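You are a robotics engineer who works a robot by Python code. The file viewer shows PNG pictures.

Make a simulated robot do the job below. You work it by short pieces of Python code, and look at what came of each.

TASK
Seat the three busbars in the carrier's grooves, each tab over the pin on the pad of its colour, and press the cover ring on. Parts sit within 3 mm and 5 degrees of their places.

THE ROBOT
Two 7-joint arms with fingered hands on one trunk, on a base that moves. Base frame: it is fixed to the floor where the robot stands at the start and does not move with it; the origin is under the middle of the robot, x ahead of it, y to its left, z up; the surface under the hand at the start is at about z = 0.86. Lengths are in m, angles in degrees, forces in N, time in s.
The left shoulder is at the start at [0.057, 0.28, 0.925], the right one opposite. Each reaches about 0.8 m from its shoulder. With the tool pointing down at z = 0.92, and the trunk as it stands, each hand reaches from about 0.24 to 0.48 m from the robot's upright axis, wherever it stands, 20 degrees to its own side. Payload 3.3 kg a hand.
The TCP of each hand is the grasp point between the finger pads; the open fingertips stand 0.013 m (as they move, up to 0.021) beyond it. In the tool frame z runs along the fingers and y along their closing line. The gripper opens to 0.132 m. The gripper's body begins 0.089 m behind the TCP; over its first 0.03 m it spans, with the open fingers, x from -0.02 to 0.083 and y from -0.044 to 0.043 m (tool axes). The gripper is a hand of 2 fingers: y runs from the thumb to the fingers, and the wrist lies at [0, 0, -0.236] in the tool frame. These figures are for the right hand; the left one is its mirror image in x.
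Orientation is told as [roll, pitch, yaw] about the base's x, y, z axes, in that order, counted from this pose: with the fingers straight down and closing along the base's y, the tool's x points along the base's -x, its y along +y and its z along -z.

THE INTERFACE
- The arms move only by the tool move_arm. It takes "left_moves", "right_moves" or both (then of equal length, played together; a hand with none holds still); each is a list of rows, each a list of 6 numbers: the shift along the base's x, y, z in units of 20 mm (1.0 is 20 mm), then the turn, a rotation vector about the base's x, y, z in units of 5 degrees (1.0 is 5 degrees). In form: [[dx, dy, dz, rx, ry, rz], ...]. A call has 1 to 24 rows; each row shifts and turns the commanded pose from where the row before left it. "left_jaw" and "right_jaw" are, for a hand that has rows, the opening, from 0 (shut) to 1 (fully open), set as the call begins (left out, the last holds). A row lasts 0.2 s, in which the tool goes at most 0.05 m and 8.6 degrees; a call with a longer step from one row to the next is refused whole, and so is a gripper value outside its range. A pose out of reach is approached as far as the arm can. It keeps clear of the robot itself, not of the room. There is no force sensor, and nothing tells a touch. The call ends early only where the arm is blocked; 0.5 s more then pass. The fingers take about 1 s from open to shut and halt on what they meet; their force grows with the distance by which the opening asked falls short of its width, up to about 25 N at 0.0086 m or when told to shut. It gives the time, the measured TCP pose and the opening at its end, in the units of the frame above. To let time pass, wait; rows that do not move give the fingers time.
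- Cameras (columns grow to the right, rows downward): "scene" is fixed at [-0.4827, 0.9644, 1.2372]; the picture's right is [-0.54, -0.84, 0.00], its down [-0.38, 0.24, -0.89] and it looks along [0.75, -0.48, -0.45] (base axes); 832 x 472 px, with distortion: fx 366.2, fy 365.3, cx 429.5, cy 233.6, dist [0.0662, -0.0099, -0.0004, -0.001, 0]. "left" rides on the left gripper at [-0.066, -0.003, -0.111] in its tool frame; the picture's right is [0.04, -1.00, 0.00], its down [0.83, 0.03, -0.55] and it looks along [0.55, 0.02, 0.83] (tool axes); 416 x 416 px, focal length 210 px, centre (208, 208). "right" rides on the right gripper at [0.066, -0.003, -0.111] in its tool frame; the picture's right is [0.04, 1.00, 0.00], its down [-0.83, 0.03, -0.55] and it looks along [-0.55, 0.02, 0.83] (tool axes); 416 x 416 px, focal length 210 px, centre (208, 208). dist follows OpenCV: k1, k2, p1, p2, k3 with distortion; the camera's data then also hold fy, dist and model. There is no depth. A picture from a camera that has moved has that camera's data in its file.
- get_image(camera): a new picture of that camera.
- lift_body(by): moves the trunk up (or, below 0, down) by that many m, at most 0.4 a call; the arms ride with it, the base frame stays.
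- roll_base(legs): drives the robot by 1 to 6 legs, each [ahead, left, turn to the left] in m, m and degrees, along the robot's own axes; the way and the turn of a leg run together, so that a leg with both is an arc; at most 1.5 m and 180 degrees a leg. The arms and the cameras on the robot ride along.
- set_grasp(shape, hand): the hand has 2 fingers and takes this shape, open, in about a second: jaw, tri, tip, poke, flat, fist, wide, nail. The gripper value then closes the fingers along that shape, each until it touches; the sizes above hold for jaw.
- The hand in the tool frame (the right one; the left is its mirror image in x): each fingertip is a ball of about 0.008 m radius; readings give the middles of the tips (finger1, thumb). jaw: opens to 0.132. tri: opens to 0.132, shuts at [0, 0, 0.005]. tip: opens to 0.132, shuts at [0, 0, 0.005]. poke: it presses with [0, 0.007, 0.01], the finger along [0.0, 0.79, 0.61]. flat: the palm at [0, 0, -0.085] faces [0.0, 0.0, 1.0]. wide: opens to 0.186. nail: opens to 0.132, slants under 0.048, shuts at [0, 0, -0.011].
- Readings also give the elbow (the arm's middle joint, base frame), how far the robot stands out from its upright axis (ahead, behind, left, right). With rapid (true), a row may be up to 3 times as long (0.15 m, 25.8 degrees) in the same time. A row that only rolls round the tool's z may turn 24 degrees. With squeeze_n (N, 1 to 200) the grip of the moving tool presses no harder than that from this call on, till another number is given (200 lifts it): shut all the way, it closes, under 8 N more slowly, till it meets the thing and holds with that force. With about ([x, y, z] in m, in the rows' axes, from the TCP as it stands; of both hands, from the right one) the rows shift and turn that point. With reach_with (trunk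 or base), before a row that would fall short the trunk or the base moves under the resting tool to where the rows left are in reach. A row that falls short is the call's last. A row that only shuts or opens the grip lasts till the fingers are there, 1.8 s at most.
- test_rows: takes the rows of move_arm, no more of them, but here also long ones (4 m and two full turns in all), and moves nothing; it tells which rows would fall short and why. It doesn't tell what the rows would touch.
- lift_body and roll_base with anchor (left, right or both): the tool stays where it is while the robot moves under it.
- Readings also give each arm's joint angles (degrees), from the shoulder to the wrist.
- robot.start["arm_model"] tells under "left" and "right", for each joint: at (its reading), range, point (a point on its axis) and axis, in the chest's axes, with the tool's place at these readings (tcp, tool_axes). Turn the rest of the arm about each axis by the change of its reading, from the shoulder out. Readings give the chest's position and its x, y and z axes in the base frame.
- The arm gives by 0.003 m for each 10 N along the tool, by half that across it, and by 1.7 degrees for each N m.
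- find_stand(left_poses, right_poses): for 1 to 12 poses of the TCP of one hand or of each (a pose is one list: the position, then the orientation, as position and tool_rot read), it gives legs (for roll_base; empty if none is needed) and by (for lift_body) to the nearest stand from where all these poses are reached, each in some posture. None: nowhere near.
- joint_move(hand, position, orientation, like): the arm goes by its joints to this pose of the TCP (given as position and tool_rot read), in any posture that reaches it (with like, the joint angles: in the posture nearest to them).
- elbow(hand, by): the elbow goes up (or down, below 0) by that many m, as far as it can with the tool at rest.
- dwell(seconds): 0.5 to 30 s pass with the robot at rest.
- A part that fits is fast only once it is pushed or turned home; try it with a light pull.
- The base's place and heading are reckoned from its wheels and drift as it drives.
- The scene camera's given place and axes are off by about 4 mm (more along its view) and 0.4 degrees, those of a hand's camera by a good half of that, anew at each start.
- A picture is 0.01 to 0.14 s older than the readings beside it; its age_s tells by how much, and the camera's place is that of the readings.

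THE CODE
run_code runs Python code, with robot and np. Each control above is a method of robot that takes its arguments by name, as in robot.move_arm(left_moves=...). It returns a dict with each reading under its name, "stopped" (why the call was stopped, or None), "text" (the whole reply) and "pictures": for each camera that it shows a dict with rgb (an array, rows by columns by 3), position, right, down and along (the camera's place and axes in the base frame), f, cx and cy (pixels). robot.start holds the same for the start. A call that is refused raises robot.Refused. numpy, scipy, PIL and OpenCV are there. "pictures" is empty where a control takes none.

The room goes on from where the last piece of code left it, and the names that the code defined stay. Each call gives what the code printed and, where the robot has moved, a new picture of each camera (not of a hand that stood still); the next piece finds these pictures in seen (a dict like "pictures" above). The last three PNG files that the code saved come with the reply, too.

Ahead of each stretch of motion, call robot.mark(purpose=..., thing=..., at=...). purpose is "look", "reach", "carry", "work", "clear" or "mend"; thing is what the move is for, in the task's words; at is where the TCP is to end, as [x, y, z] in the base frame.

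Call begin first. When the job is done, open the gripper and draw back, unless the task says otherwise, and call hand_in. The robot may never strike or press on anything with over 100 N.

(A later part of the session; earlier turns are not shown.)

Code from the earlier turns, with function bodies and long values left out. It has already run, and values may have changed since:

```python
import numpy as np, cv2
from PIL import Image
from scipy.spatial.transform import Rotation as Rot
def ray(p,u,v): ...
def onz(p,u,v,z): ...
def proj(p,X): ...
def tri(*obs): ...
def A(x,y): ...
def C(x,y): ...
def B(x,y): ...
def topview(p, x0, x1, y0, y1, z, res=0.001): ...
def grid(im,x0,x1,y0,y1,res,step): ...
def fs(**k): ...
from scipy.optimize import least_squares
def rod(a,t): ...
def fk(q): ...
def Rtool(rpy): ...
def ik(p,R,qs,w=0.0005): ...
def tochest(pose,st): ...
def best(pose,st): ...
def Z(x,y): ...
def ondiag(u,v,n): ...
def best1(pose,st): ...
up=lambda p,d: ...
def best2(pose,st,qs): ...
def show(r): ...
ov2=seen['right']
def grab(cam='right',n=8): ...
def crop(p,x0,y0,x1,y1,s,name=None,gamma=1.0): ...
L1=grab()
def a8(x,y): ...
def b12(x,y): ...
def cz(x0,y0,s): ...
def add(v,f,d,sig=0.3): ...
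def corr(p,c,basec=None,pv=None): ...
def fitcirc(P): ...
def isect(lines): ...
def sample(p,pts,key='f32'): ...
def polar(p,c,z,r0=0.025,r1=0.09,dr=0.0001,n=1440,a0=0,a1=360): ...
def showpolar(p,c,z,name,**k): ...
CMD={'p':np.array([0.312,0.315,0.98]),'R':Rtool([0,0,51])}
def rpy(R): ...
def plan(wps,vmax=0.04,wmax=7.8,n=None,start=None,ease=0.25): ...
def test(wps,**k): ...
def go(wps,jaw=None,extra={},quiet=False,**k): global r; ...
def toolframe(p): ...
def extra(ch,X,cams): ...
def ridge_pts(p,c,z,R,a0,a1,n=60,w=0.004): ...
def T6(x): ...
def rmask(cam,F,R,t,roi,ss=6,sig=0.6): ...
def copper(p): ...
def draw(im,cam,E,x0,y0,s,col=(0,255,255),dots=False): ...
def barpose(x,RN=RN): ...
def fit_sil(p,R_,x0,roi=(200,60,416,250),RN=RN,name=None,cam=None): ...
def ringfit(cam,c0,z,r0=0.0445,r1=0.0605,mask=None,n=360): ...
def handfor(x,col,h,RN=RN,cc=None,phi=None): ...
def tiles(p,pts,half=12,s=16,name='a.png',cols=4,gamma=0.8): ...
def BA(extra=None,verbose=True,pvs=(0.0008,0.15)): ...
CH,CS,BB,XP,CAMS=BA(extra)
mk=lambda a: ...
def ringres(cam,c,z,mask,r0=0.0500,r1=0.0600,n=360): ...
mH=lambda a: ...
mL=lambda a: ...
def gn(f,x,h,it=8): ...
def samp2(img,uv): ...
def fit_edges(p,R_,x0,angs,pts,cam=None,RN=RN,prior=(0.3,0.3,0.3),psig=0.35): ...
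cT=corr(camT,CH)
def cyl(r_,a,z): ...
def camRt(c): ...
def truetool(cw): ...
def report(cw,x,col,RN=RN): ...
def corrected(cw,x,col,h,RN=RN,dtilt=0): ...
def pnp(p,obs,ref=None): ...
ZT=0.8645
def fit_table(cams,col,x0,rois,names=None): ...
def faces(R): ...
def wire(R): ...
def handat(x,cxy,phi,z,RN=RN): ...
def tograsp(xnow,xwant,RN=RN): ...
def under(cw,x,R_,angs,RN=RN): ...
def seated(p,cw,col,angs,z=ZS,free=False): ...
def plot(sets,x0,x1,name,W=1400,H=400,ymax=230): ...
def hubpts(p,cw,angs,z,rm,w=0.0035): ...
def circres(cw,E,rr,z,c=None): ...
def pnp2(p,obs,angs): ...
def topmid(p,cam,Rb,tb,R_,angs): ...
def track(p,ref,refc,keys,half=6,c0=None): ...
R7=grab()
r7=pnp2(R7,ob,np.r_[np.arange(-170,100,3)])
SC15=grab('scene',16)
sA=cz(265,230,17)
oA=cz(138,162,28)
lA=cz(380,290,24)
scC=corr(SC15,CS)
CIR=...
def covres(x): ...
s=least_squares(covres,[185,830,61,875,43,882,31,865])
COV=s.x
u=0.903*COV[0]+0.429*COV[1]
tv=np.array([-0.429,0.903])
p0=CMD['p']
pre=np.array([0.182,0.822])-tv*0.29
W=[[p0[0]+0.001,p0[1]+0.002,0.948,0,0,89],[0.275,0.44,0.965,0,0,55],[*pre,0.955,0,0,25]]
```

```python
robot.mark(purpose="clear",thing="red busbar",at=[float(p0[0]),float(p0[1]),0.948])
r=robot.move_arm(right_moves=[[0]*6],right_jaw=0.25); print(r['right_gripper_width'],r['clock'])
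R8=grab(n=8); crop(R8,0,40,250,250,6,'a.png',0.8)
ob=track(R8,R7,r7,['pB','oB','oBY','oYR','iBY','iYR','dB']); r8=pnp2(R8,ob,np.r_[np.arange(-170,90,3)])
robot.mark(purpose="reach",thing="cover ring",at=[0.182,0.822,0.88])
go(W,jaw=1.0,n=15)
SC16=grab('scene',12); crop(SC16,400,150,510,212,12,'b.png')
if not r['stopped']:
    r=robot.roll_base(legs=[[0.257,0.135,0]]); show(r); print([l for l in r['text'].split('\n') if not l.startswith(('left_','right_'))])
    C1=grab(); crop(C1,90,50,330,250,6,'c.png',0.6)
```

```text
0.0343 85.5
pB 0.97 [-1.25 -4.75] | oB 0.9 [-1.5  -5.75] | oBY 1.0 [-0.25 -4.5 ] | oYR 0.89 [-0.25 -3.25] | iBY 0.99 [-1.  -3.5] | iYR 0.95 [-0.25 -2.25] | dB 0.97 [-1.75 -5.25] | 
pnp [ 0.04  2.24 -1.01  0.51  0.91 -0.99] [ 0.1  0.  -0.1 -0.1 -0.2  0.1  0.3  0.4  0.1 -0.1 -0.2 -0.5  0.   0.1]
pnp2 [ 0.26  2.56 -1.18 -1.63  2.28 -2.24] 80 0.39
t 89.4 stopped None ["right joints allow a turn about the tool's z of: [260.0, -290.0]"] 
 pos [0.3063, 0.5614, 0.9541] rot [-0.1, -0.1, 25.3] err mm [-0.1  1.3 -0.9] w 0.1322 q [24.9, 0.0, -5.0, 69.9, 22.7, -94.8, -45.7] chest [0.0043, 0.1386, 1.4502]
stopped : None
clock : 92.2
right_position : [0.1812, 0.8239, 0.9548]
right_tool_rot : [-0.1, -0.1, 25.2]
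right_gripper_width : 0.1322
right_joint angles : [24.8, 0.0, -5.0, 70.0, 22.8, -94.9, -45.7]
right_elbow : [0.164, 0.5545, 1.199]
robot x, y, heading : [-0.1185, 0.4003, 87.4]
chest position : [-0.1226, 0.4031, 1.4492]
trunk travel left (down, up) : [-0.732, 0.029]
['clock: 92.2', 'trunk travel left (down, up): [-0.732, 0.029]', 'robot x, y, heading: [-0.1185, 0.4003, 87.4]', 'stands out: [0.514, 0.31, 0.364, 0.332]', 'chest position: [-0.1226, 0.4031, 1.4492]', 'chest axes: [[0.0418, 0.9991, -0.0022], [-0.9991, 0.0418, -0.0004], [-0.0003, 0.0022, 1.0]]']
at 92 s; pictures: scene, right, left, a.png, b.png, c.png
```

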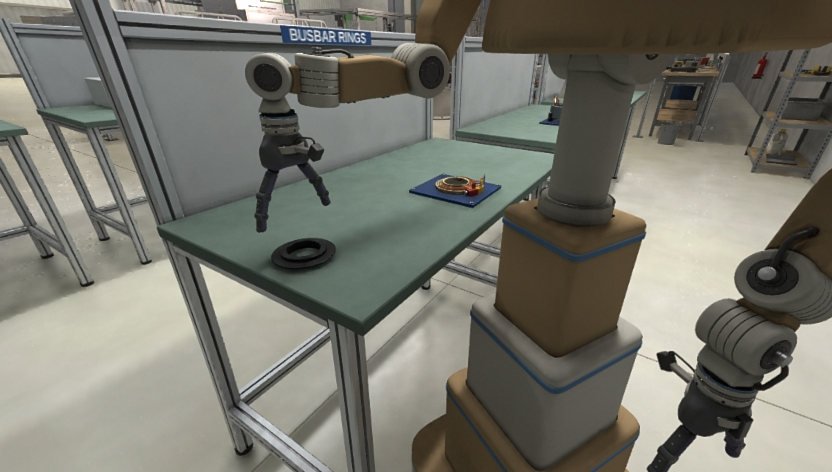

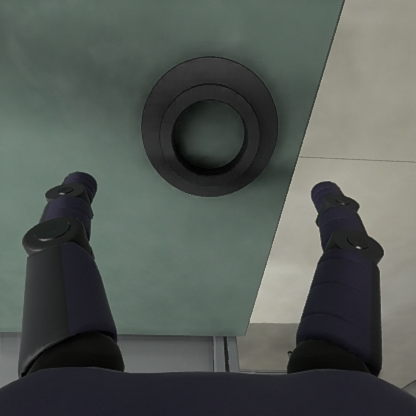

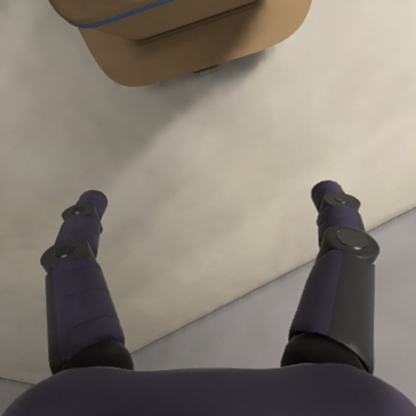

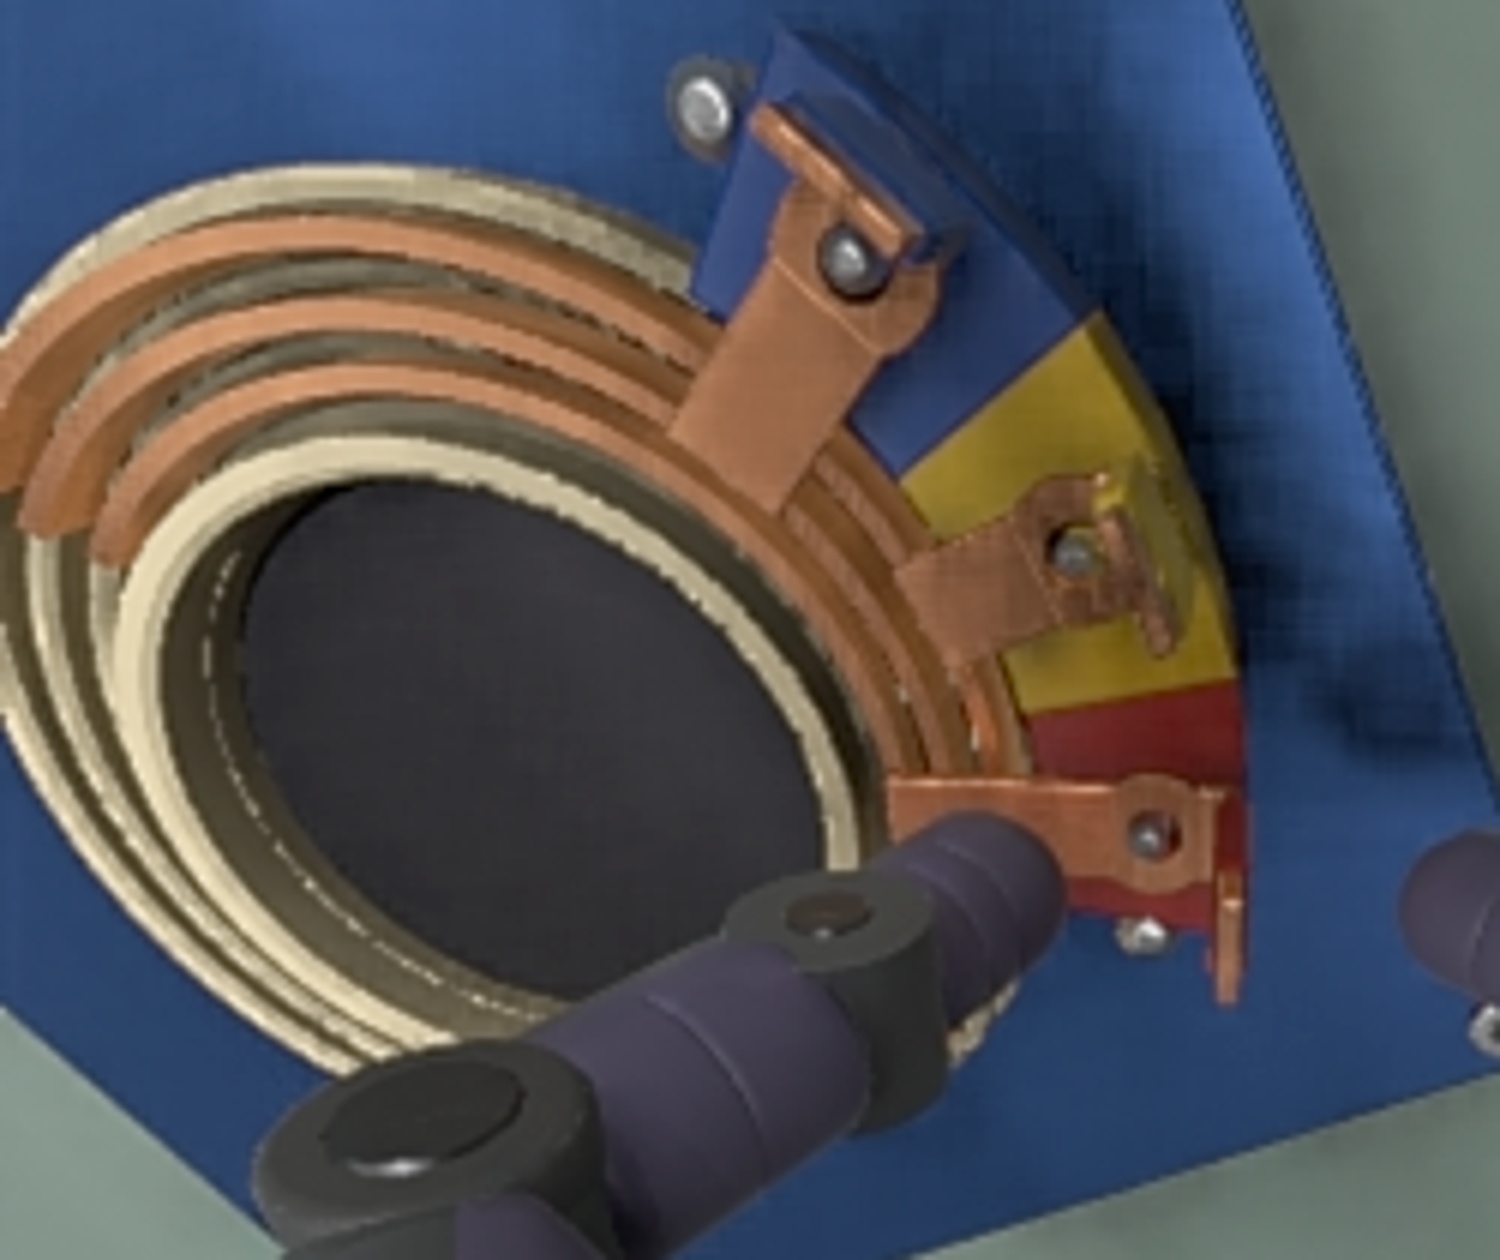

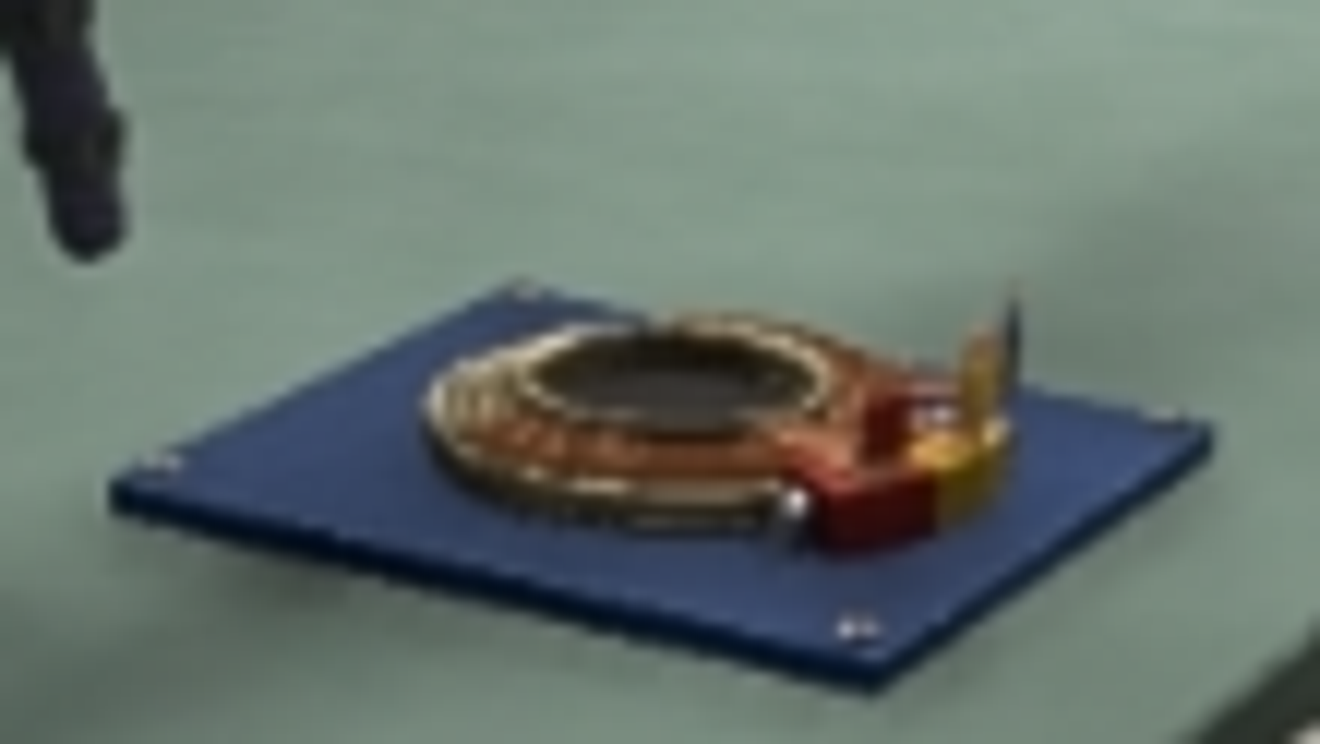

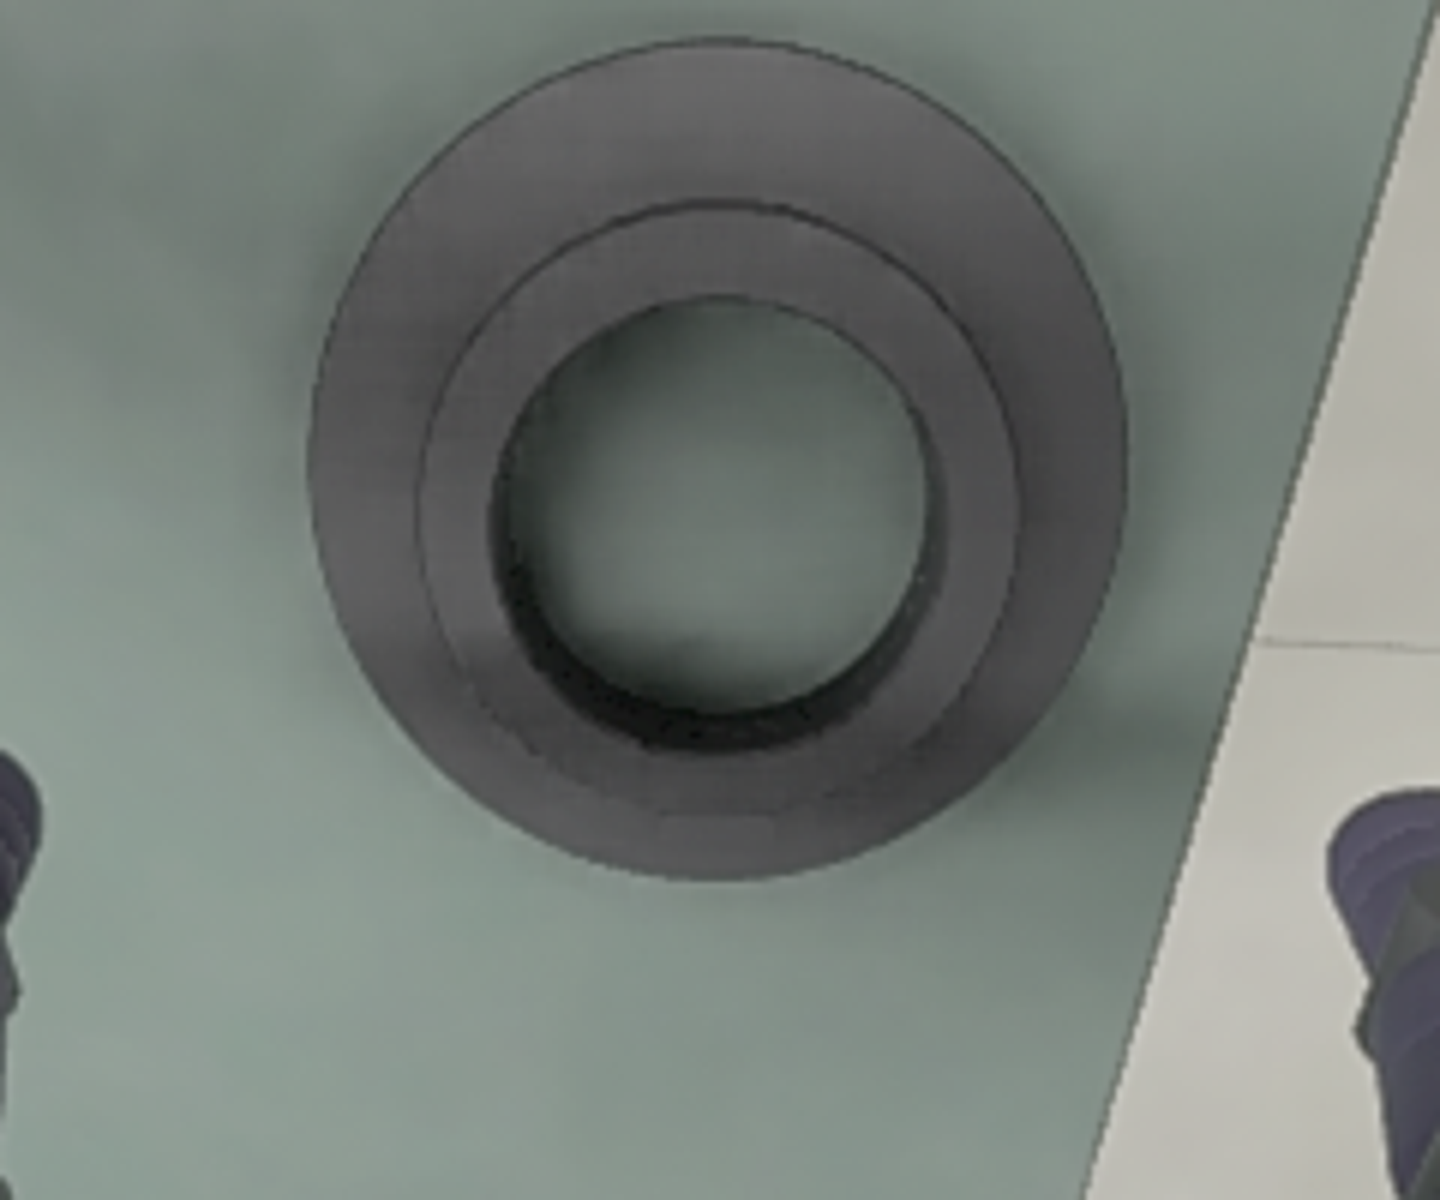

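```python
pt_,Rt_=toolframe(C1); CMD['p']=(np.array(r['right_position'])+pt_)/2; CMD['R']=Rtool([0,0,25.0]); print(CMD['p'],rpy(Rt_))
cC1=corr(C1,CH); k6=cz(90,50,6)
def edgepts(p,cam,c,rr,z,angs,sign,w=0.002,R=np.eye(3),thr=0.8):
    lum=p['f32'].mean(2).astype(np.float32); ds=np.linspace(-w,w,41); out=[]
    for a in np.radians(angs):
        uv=proj(cam,np.stack([(rr+ds)*np.cos(a),(rr+ds)*np.sin(a),np.full(41,z)],1)@R.T+c)
        g=np.gradient(samp2(lum,uv[None])[0])*sign; i=np.argmax(g)
        if 0<i<40 and g[i]>thr: out.append(uv[i])
    return out
HCIR={'fl':[k6(*e) for e in [(307,465),(345,290),(480,115),(720,36),(960,122),(1095,300),(1130,470),(1070,680),(900,840),(715,882),(520,835),(370,690)]],
      'ct':[k6(*e) for e in [(420,515),(470,345),(600,234),(720,208),(850,238),(975,350),(1018,515),(960,700),(715,815),(535,752)]],
      'cb':[k6(*e) for e in [(600,223),(720,197),(850,227)]],
      'it':[k6(*e) for e in [(488,520),(540,385),(720,294),(880,360),(948,530),(890,680),(710,756),(545,680)]],
      'ib':[k6(*e) for e in [(512,520),(580,655),(715,712),(860,655),(926,520)]]}
SCIR={k:[es for cam,es in v if cam is scC][0] for k,v in CIR.items()}
def cres(cam,c,rr,z,es,R=np.eye(3)):
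    a=np.radians(np.arange(0,360,0.5)); q=proj(cam,np.stack([rr*np.cos(a),rr*np.sin(a),np.full(720,z)],1)@R.T+c); t=np.roll(q,-1,0)-np.roll(q,1,0); t/=np.linalg.norm(t,axis=1)[:,None]
    es=np.array(es); D=es[:,None]-q[None]; i=np.argmin((D**2).sum(2),1); d=D[np.arange(len(es)),i]; return d[:,0]*t[i,1]-d[:,1]*t[i,0]
def f(x):
    c=np.r_[x[:2]*1e-3,0]; P=dict(fl=(x[2],x[3]),ct=(x[4],x[5]),cb=(x[4],x[3]),it=(x[6],x[5]),ib=(x[7],x[8])); out=[]
    for k in P:
        rr,z=np.array(P[k])*1e-3; out+=[cres(cC1,c,rr,z,HCIR[k])/0.3,cres(scC,c+x[9:12]*1e-3,rr,z,SCIR[k])/0.4]
    return np.r_[np.concatenate(out),(x[8]-864.5)/0.7,x[9:12]/6,(x[7]-x[6])/0.3]
s=least_squares(f,[182,822,60,877,42,885,31,31,864.5,0,0,0],loss='soft_l1'); print(s.x,s.fun.std()); print(np.sqrt(np.diag(np.linalg.inv(s.jac.T@s.jac))))
SC17=grab('scene',12); crop(SC17,240,150,350,285,9,'a.png',0.6); print(r['right_fingertips'])
```

```text
[0.1814 0.8234 0.9544] [-0.0875 -0.1995 25.2264]
[171.3404 821.9443  60.3929 873.7338  43.0771 880.477   32.9532  32.1063 864.776   15.3254  -3.9403   2.4286] 1.1654604224879321
[0.2707 0.1617 0.3433 1.0452 0.2572 1.0155 0.214  0.2299 0.7715 4.7569 1.1785 2.0767]
[[0.001, 0.0738, 0.0058], [-0.0004, -0.0753, 0.005]]
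at 92 s; pictures: a.png
```

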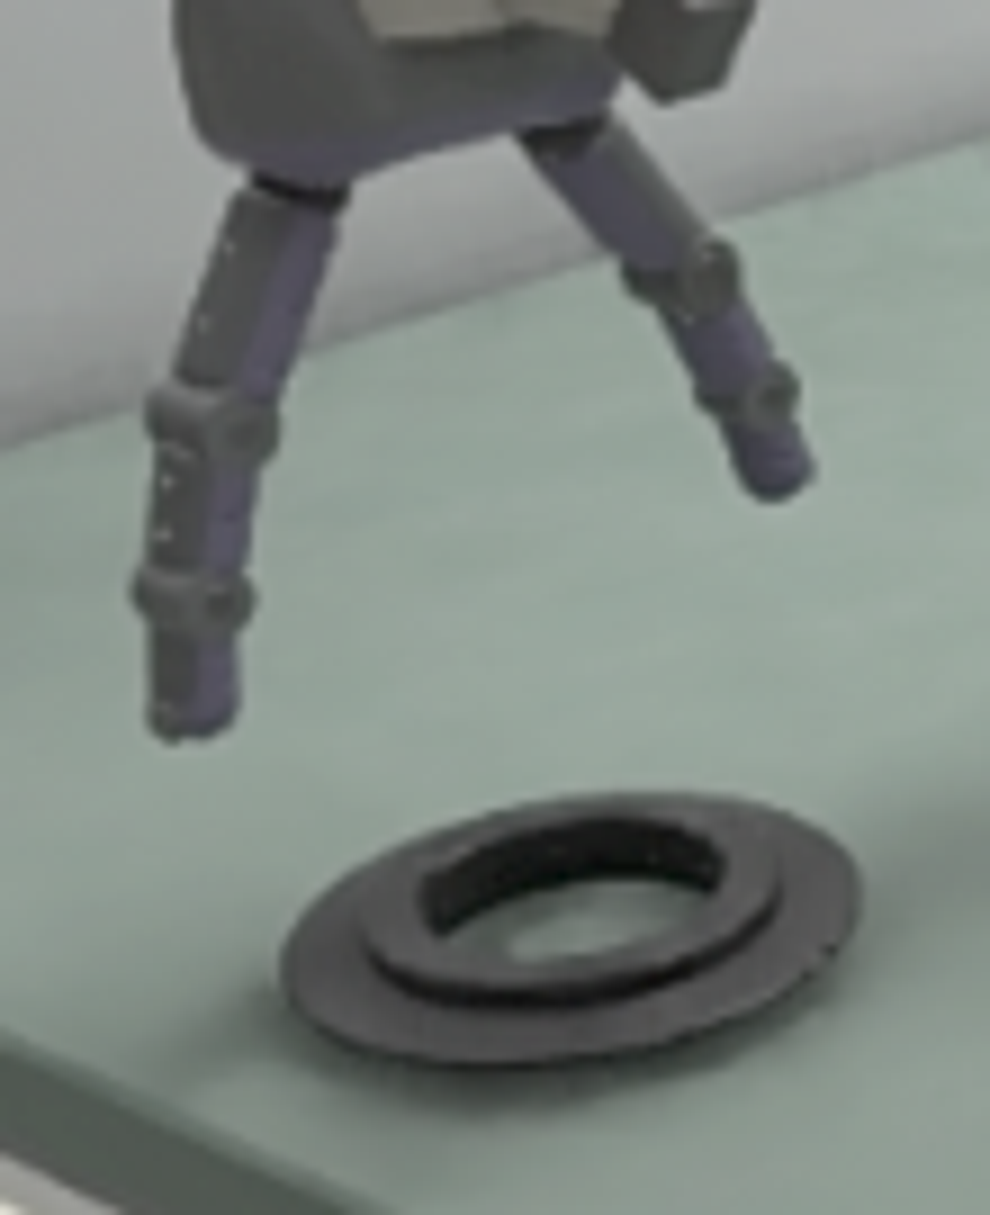

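```python
cv_=s.x.copy()
robot.mark(purpose="reach",thing="cover ring",at=[0.1713,0.8219,0.879])
off=CMD['p']-pt_
T=[0.1713+off[0],0.8219+off[1]+0.0005,0.900,0,0,25.0]; test([T,[*T[:2],0.877,0,0,25]])
go([T],vmax=0.016)
C2=grab(); cC2=corr(C2,CH)
E=[np.stack([rr*1e-3*np.cos(a_),rr*1e-3*np.sin(a_),np.full(121,z*1e-3)],1)+np.r_[cv_[:2]*1e-3,0] for a_ in [np.linspace(0,2*np.pi,121)] for rr,z in [(cv_[2],cv_[3]),(cv_[4],cv_[5]),(cv_[6],cv_[5]),(cv_[7],cv_[8])]]
im=crop(C2,70,50,350,270,5,None,0.6); Image.fromarray(im).save('a.png'); Image.fromarray(draw(im,cC2,E,70,50,5,dots=True)).save('b.png')
```

```text
3 rows; max step 34.840130956790496 mm 0.0 deg | every row is in reach
right fingertips at the last pose, as now bent (base frame): [[0.139, 0.89, 0.872], [0.202, 0.755, 0.872]]
t 93.6 stopped None ["right joints allow a turn about the tool's z of: [350.0, -290.0]"] 
 pos [0.1709, 0.8227, 0.9006] rot [-0.2, -0.1, 25.2] err mm [-0.2 -0.2  0.6] w 0.1322 q [26.2, -3.3, -0.8, 56.0, 19.6, -81.7, -44.8] chest [-0.1225, 0.4021, 1.4492]
at 94 s; pictures: scene, right, a.png, b.png
```

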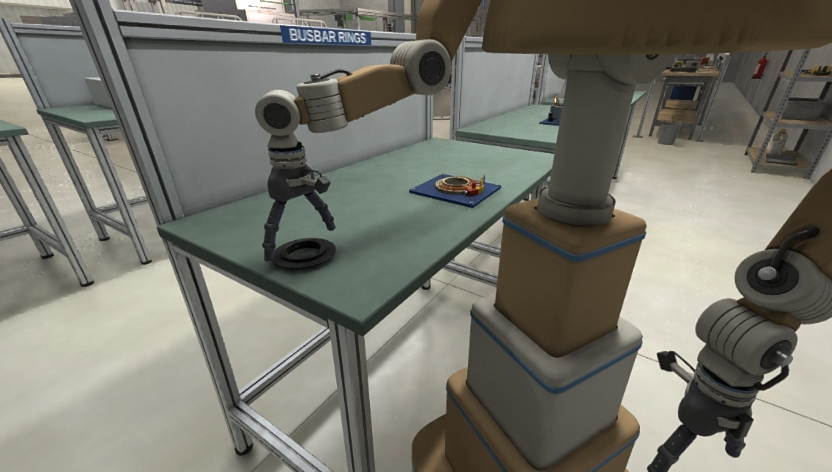

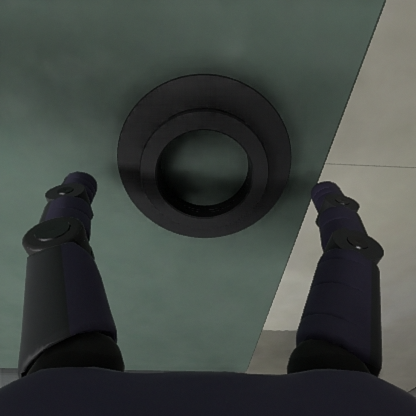

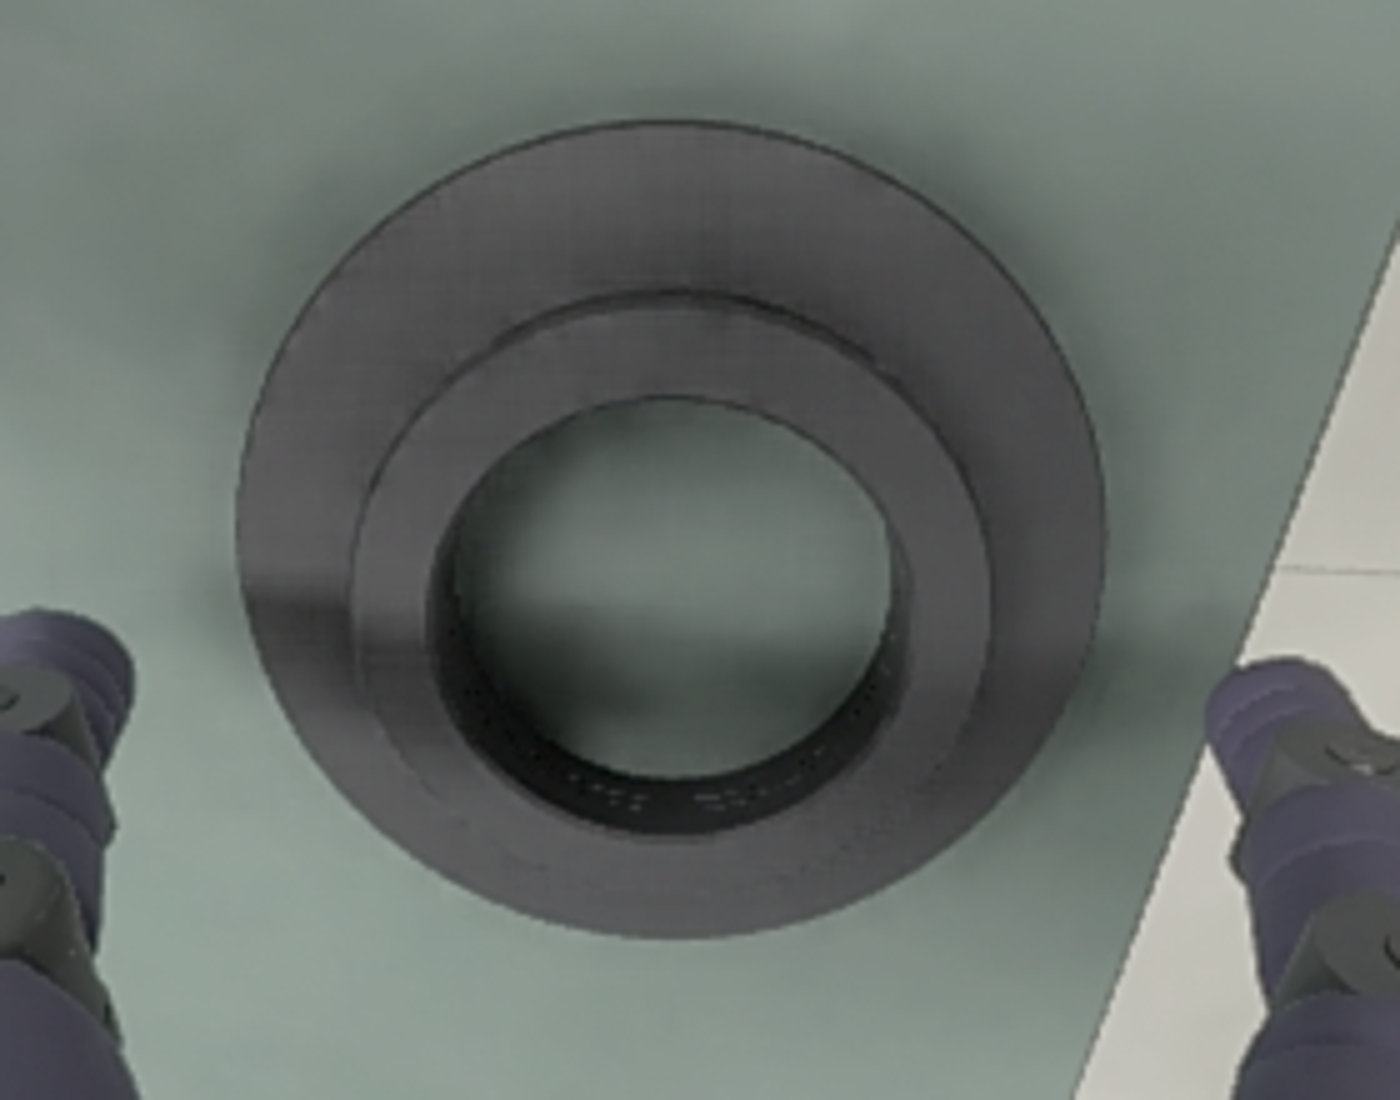

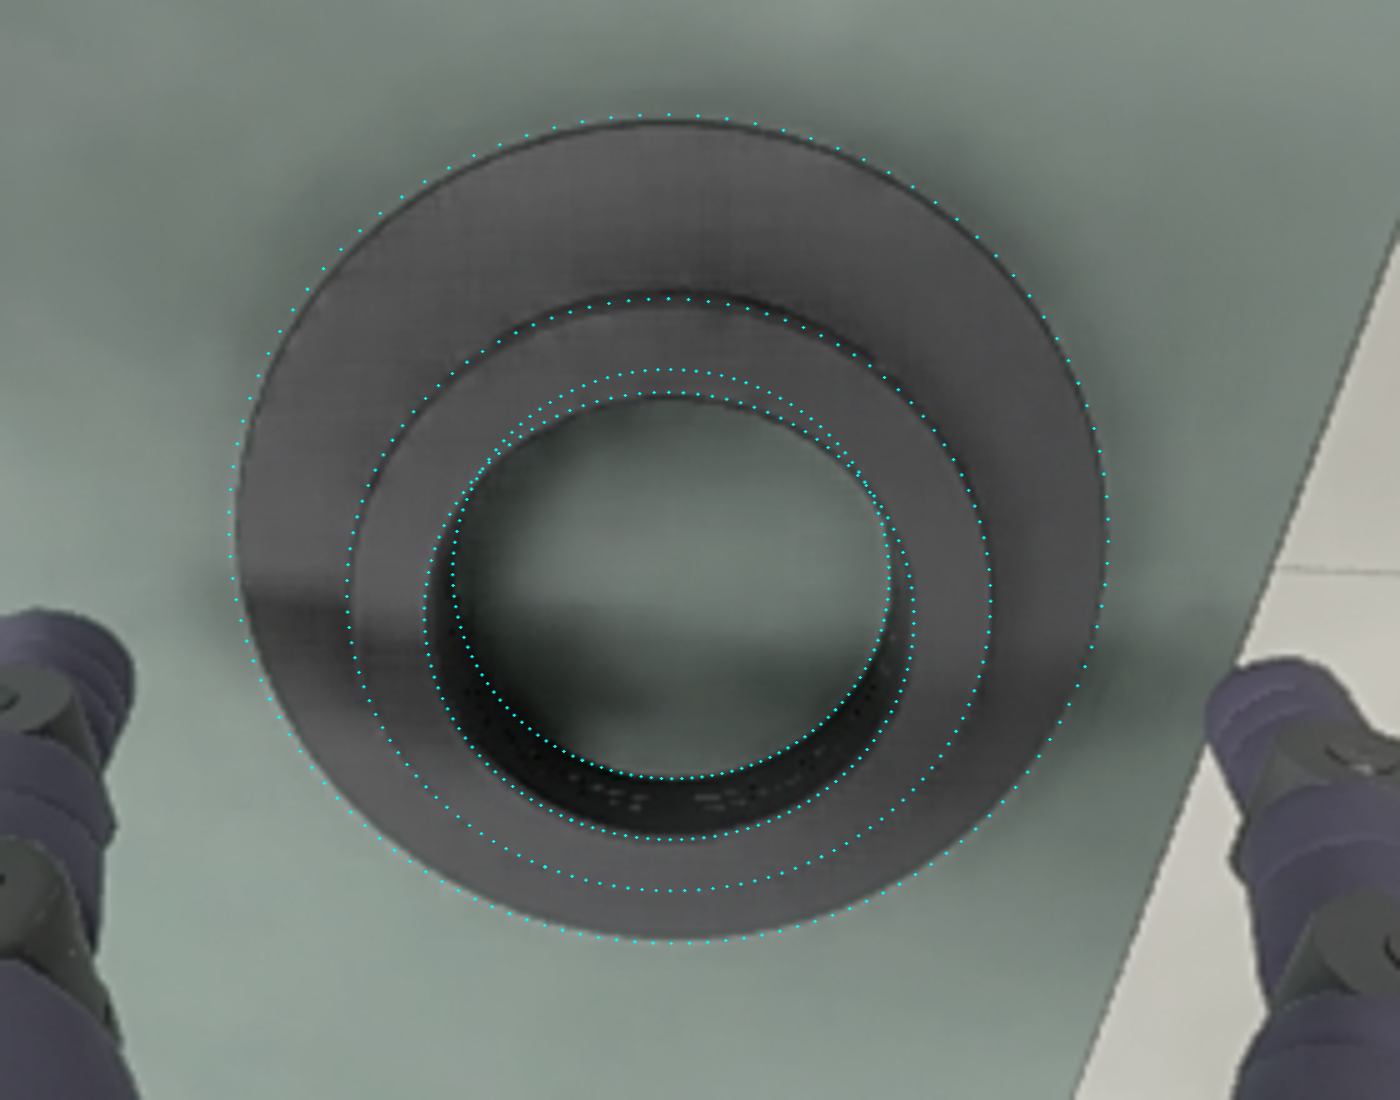

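```python
c0=np.r_[cv_[:2]*1e-3,0]
def covedges(p,cam,c,G,R=np.eye(3),toward=205,w=0.002,skip=None):
    """G: dict of (r,z) in m; angles in the frame R"""
    A=lambda a,b:np.arange(a,b,4.)
    return dict(fl=edgepts(p,cam,c,*G['fl'],A(0,360),+1,w,R),
                it=edgepts(p,cam,c,*G['it'],A(toward-50,toward+50),-1,w,R)+edgepts(p,cam,c,*G['it'],A(toward+95,toward+265),+1,w,R,0.3),
                ct=edgepts(p,cam,c,*G['ct'],A(toward-45,toward+45),-1,0.001,R,0.25),
                ib=edgepts(p,cam,c,*G['ib'],A(toward+100,toward+140),-1,w,R,0.3)+edgepts(p,cam,c,*G['ib'],A(toward+140,toward+220),-1,w,R,0.3))
G0=dict(fl=(0.0604,0.8737),ct=(0.0429,0.8805),it=(0.0329,0.8805),ib=(0.0321,0.8648))
E1=covedges(C1,cC1,c0,G0); E2=covedges(C2,cC2,c0,G0); print({k:len(v) for k,v in E2.items()})
def f(x):
    c=np.r_[x[:2]*1e-3,0]; P=dict(fl=(x[2],x[3]),ct=(x[4],x[5]),cb=(x[4],x[3]),it=(x[6],x[5]),ib=(x[7],x[8])); out=[]
    k1=corr(C1,CH,None,x[12:18]*1e-3); k2=corr(C2,CH,None,x[18:24]*1e-3)
    for k in P:
        rr,z=np.array(P[k])*1e-3; out.append(cres(scC,c+x[9:12]*1e-3,rr,z,SCIR[k])/0.5)
        if k in E1: out+=[cres(k1,c,rr,z,E1[k])/0.6,cres(k2,c,rr,z,E2[k])/0.6]
    return np.r_[np.concatenate(out),(x[8]-864.5)/0.8,x[9:12]/8,(x[7]-x[6])/0.5,x[12:15]/0.8,x[15:18]/2,x[18:21]/0.8,x[21:24]/2]
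s=least_squares(f,np.r_[cv_,np.zeros(12)],loss='soft_l1'); print(s.x,s.fun.std()); print(np.sqrt(np.diag(np.linalg.inv(s.jac.T@s.jac)))[:9])
cv2_=s.x.copy(); k2=corr(C2,CH,None,s.x[18:24]*1e-3); pt,Rt=truetool(k2); print(pt,CMD['p'],'cover top of flange in tool',Rt.T@(np.array([s.x[0],s.x[1],s.x[3]])*1e-3-pt))
```

```text
{'fl': 88, 'it': 62, 'ct': 23, 'ib': 23}
[171.99   822.3307  60.6377 872.271   42.8348 880.1694  32.5104  31.5816 864.6856  15.9408  -4.5636   2.63     0.0569   0.2673  -0.4403   0.2467  -1.4695
   0.062    0.0147  -0.3151   0.24     0.7574  -1.4263  -0.1063] 0.7470795246943871
[0.7496 0.6951 0.4084 0.9443 0.2977 0.9085 0.2283 0.2897 0.8065]
[0.1718 0.8225 0.8999] [0.1711 0.8229 0.9   ] cover top of flange in tool [ 0.     -0.0002  0.0276]
at 94 s; pictures: none, as the robot has not moved
```

```python
T=[CMD['p'][0]+0.0002,CMD['p'][1]+0.0002,0.8778,0,0,25.0]
go([T],vmax=0.010)
r=robot.move_arm(right_moves=[[0]*6],right_jaw=0.0,squeeze_n=15); print(r['right_gripper_width'],r['right_fingertips'],r['clock'],r['right_position'])
C3=grab(); crop(C3,50,60,370,300,4,'a.png',0.6); SC18=grab('scene',12); crop(SC18,255,215,350,285,13,'b.png',0.6);
```

```text
t 94.4 stopped None ["right joints allow a turn about the tool's z of: [340.0, -290.0]"] 
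 pos [0.1703, 0.823, 0.8786] rot [-0.2, -0.1, 25.2] err mm [-1.  -0.1  0.8] w 0.1322 q [28.3, -3.9, 1.5, 47.8, 17.3, -75.3, -43.9] chest [-0.1225, 0.4023, 1.4492]
0.1166 [[0.0007, 0.0637, 0.006], [-0.0008, -0.0668, 0.0055]] 95.7 [0.1713, 0.8232, 0.879]
at 96 s; pictures: scene, right, a.png, b.png
```

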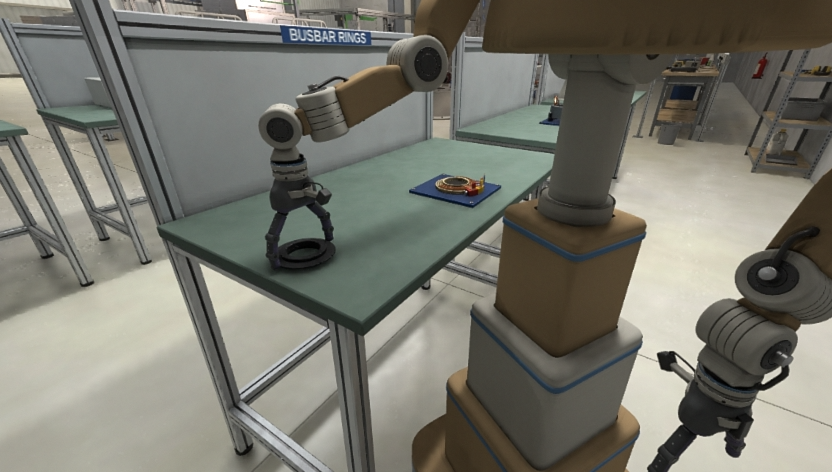

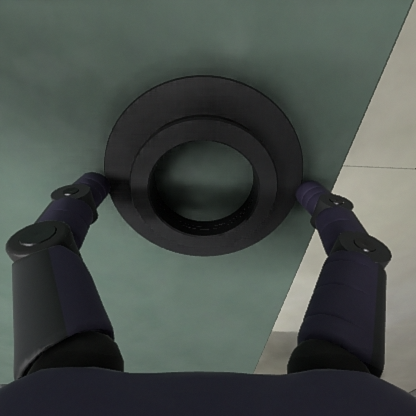

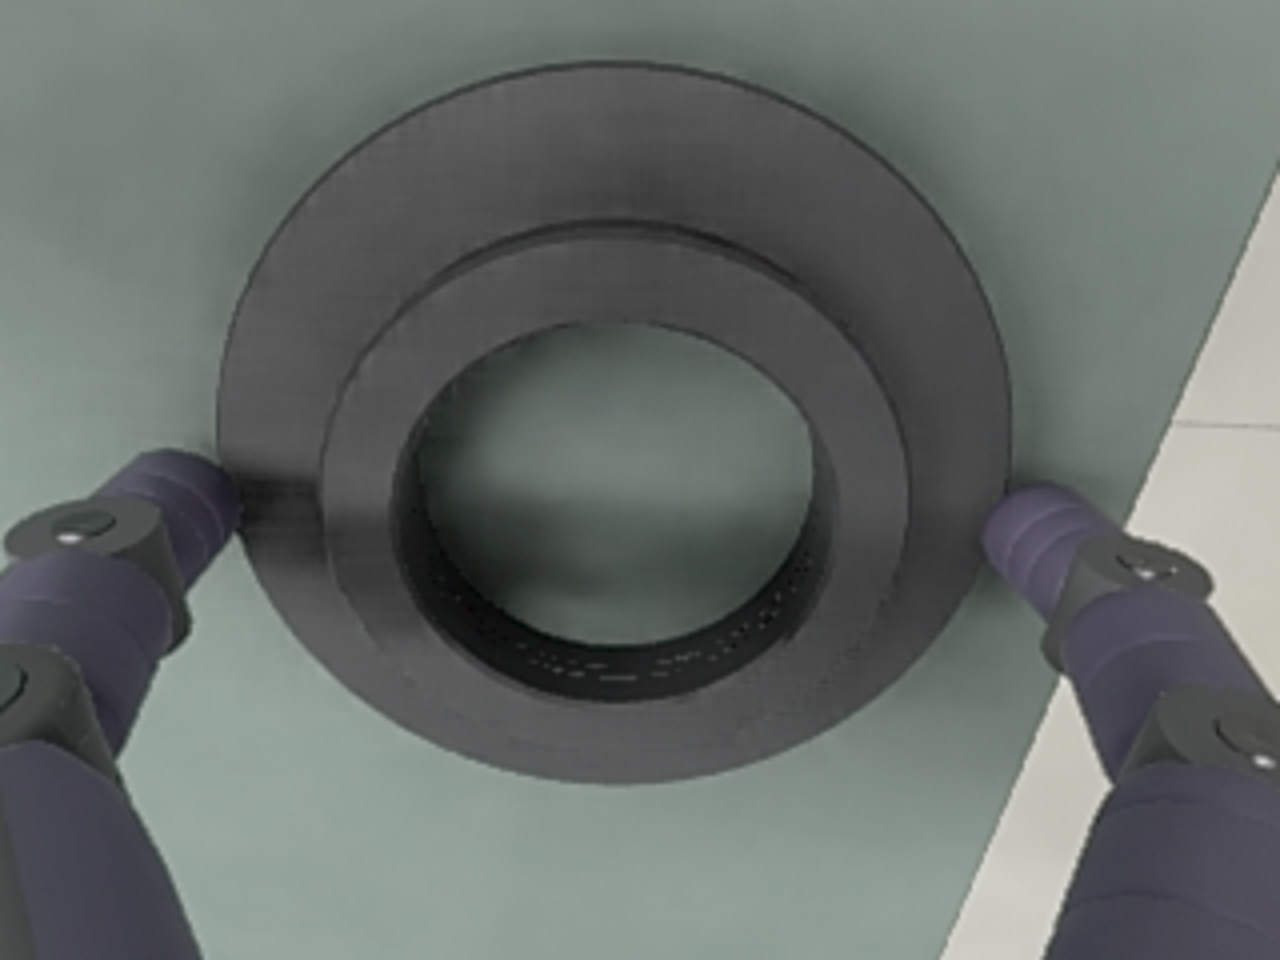

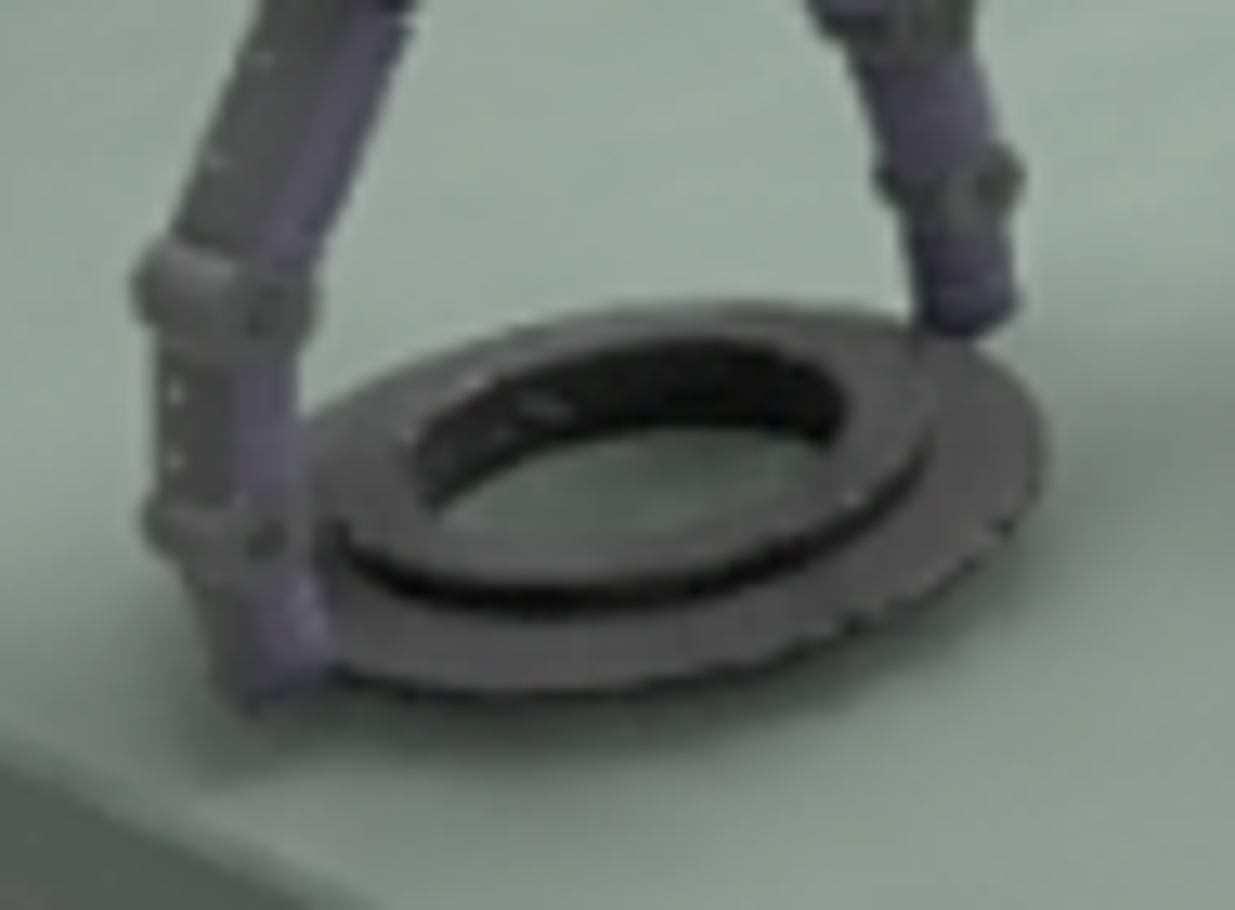

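```python
robot.mark(purpose="carry",thing="cover ring",at=[0.328,0.3345,0.90])
go([[CMD['p'][0],CMD['p'][1],0.925,0,0,25]],vmax=0.010); print(r['right_fingertips'])
C4=grab(); crop(C4,50,60,370,300,4,'a.png',0.6); SC19=grab('scene',12); crop(SC19,245,190,350,285,12,'b.png',0.6)
# cover frame: origin on the spigot's underside, z up, x toward the camera side
z0=cv2_[8]; GC=dict(fl=(cv2_[2]*1e-3,(cv2_[3]-z0)*1e-3),ct=(cv2_[4]*1e-3,(cv2_[5]-z0)*1e-3),it=(cv2_[6]*1e-3,(cv2_[5]-z0)*1e-3),ib=(cv2_[7]*1e-3,0.0)); print(GC)
RC0=np.diag([1.,-1,-1])
def covpose(x):
    R=RC0@Rot.from_euler('xy',x[3:5],degrees=True).as_matrix(); return R,np.array(x[:3])*1e-3-R@[0,0,GC['fl'][1]]
def fitcover(p,x0,cam=None,use=('fl','it','ct','ib'),pose=covpose,toward=0):
    cam=cam or cT; x=np.array(x0,float)
    for w in (0.003,0.0015):
        R,t=pose(x); E=covedges(p,cam,t,GC,R,toward,w)
        def f(x):
            R,t=pose(x); return np.concatenate([cres(cam,t,*GC[k],E[k],R) for k in use if len(E[k])])
        s=least_squares(f,x,loss='soft_l1',f_scale=0.3); x=s.x
    print({k:len(v) for k,v in E.items()},'rms',round(s.fun.std(),2),'x',np.round(x,2)); return x
xC3=fitcover(C3,[0,-0.5,5.5,0,0]); xC4=fitcover(C4,xC3)
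```

```text
t 97.6 stopped None ["right joints allow a turn about the tool's z of: [180.0, -290.0]"] 
 pos [0.1704, 0.8217, 0.9256] rot [-0.1, -0.2, 25.2] err mm [-0.9 -1.4  0.6] w 0.0759 q [24.9, -2.1, -3.6, 63.5, 21.1, -88.2, -44.5] chest [-0.1225, 0.4021, 1.4492]
[[-0.0001, 0.0436, 0.0051], [0.0001, -0.0473, 0.0054]]
{'fl': (np.float64(0.0606377141169779), np.float64(0.0075854217553710445)), 'ct': (np.float64(0.04283477698012089), np.float64(0.015483761750764529)), 'it': (np.float64(0.032510424146480796), np.float64(0.015483761750764529)), 'ib': (np.float64(0.031581575002299474), 0.0)}
{'fl': 86, 'it': 58, 'ct': 23, 'ib': 27} rms 0.57 x [-0.07 -0.18  6.17  0.19 -0.48]
{'fl': 21, 'it': 10, 'ct': 8, 'ib': 19} rms 1.47 x [-0.39  0.14  6.68  0.27  1.17]
at 100 s; pictures: scene, right, a.png, b.png
```

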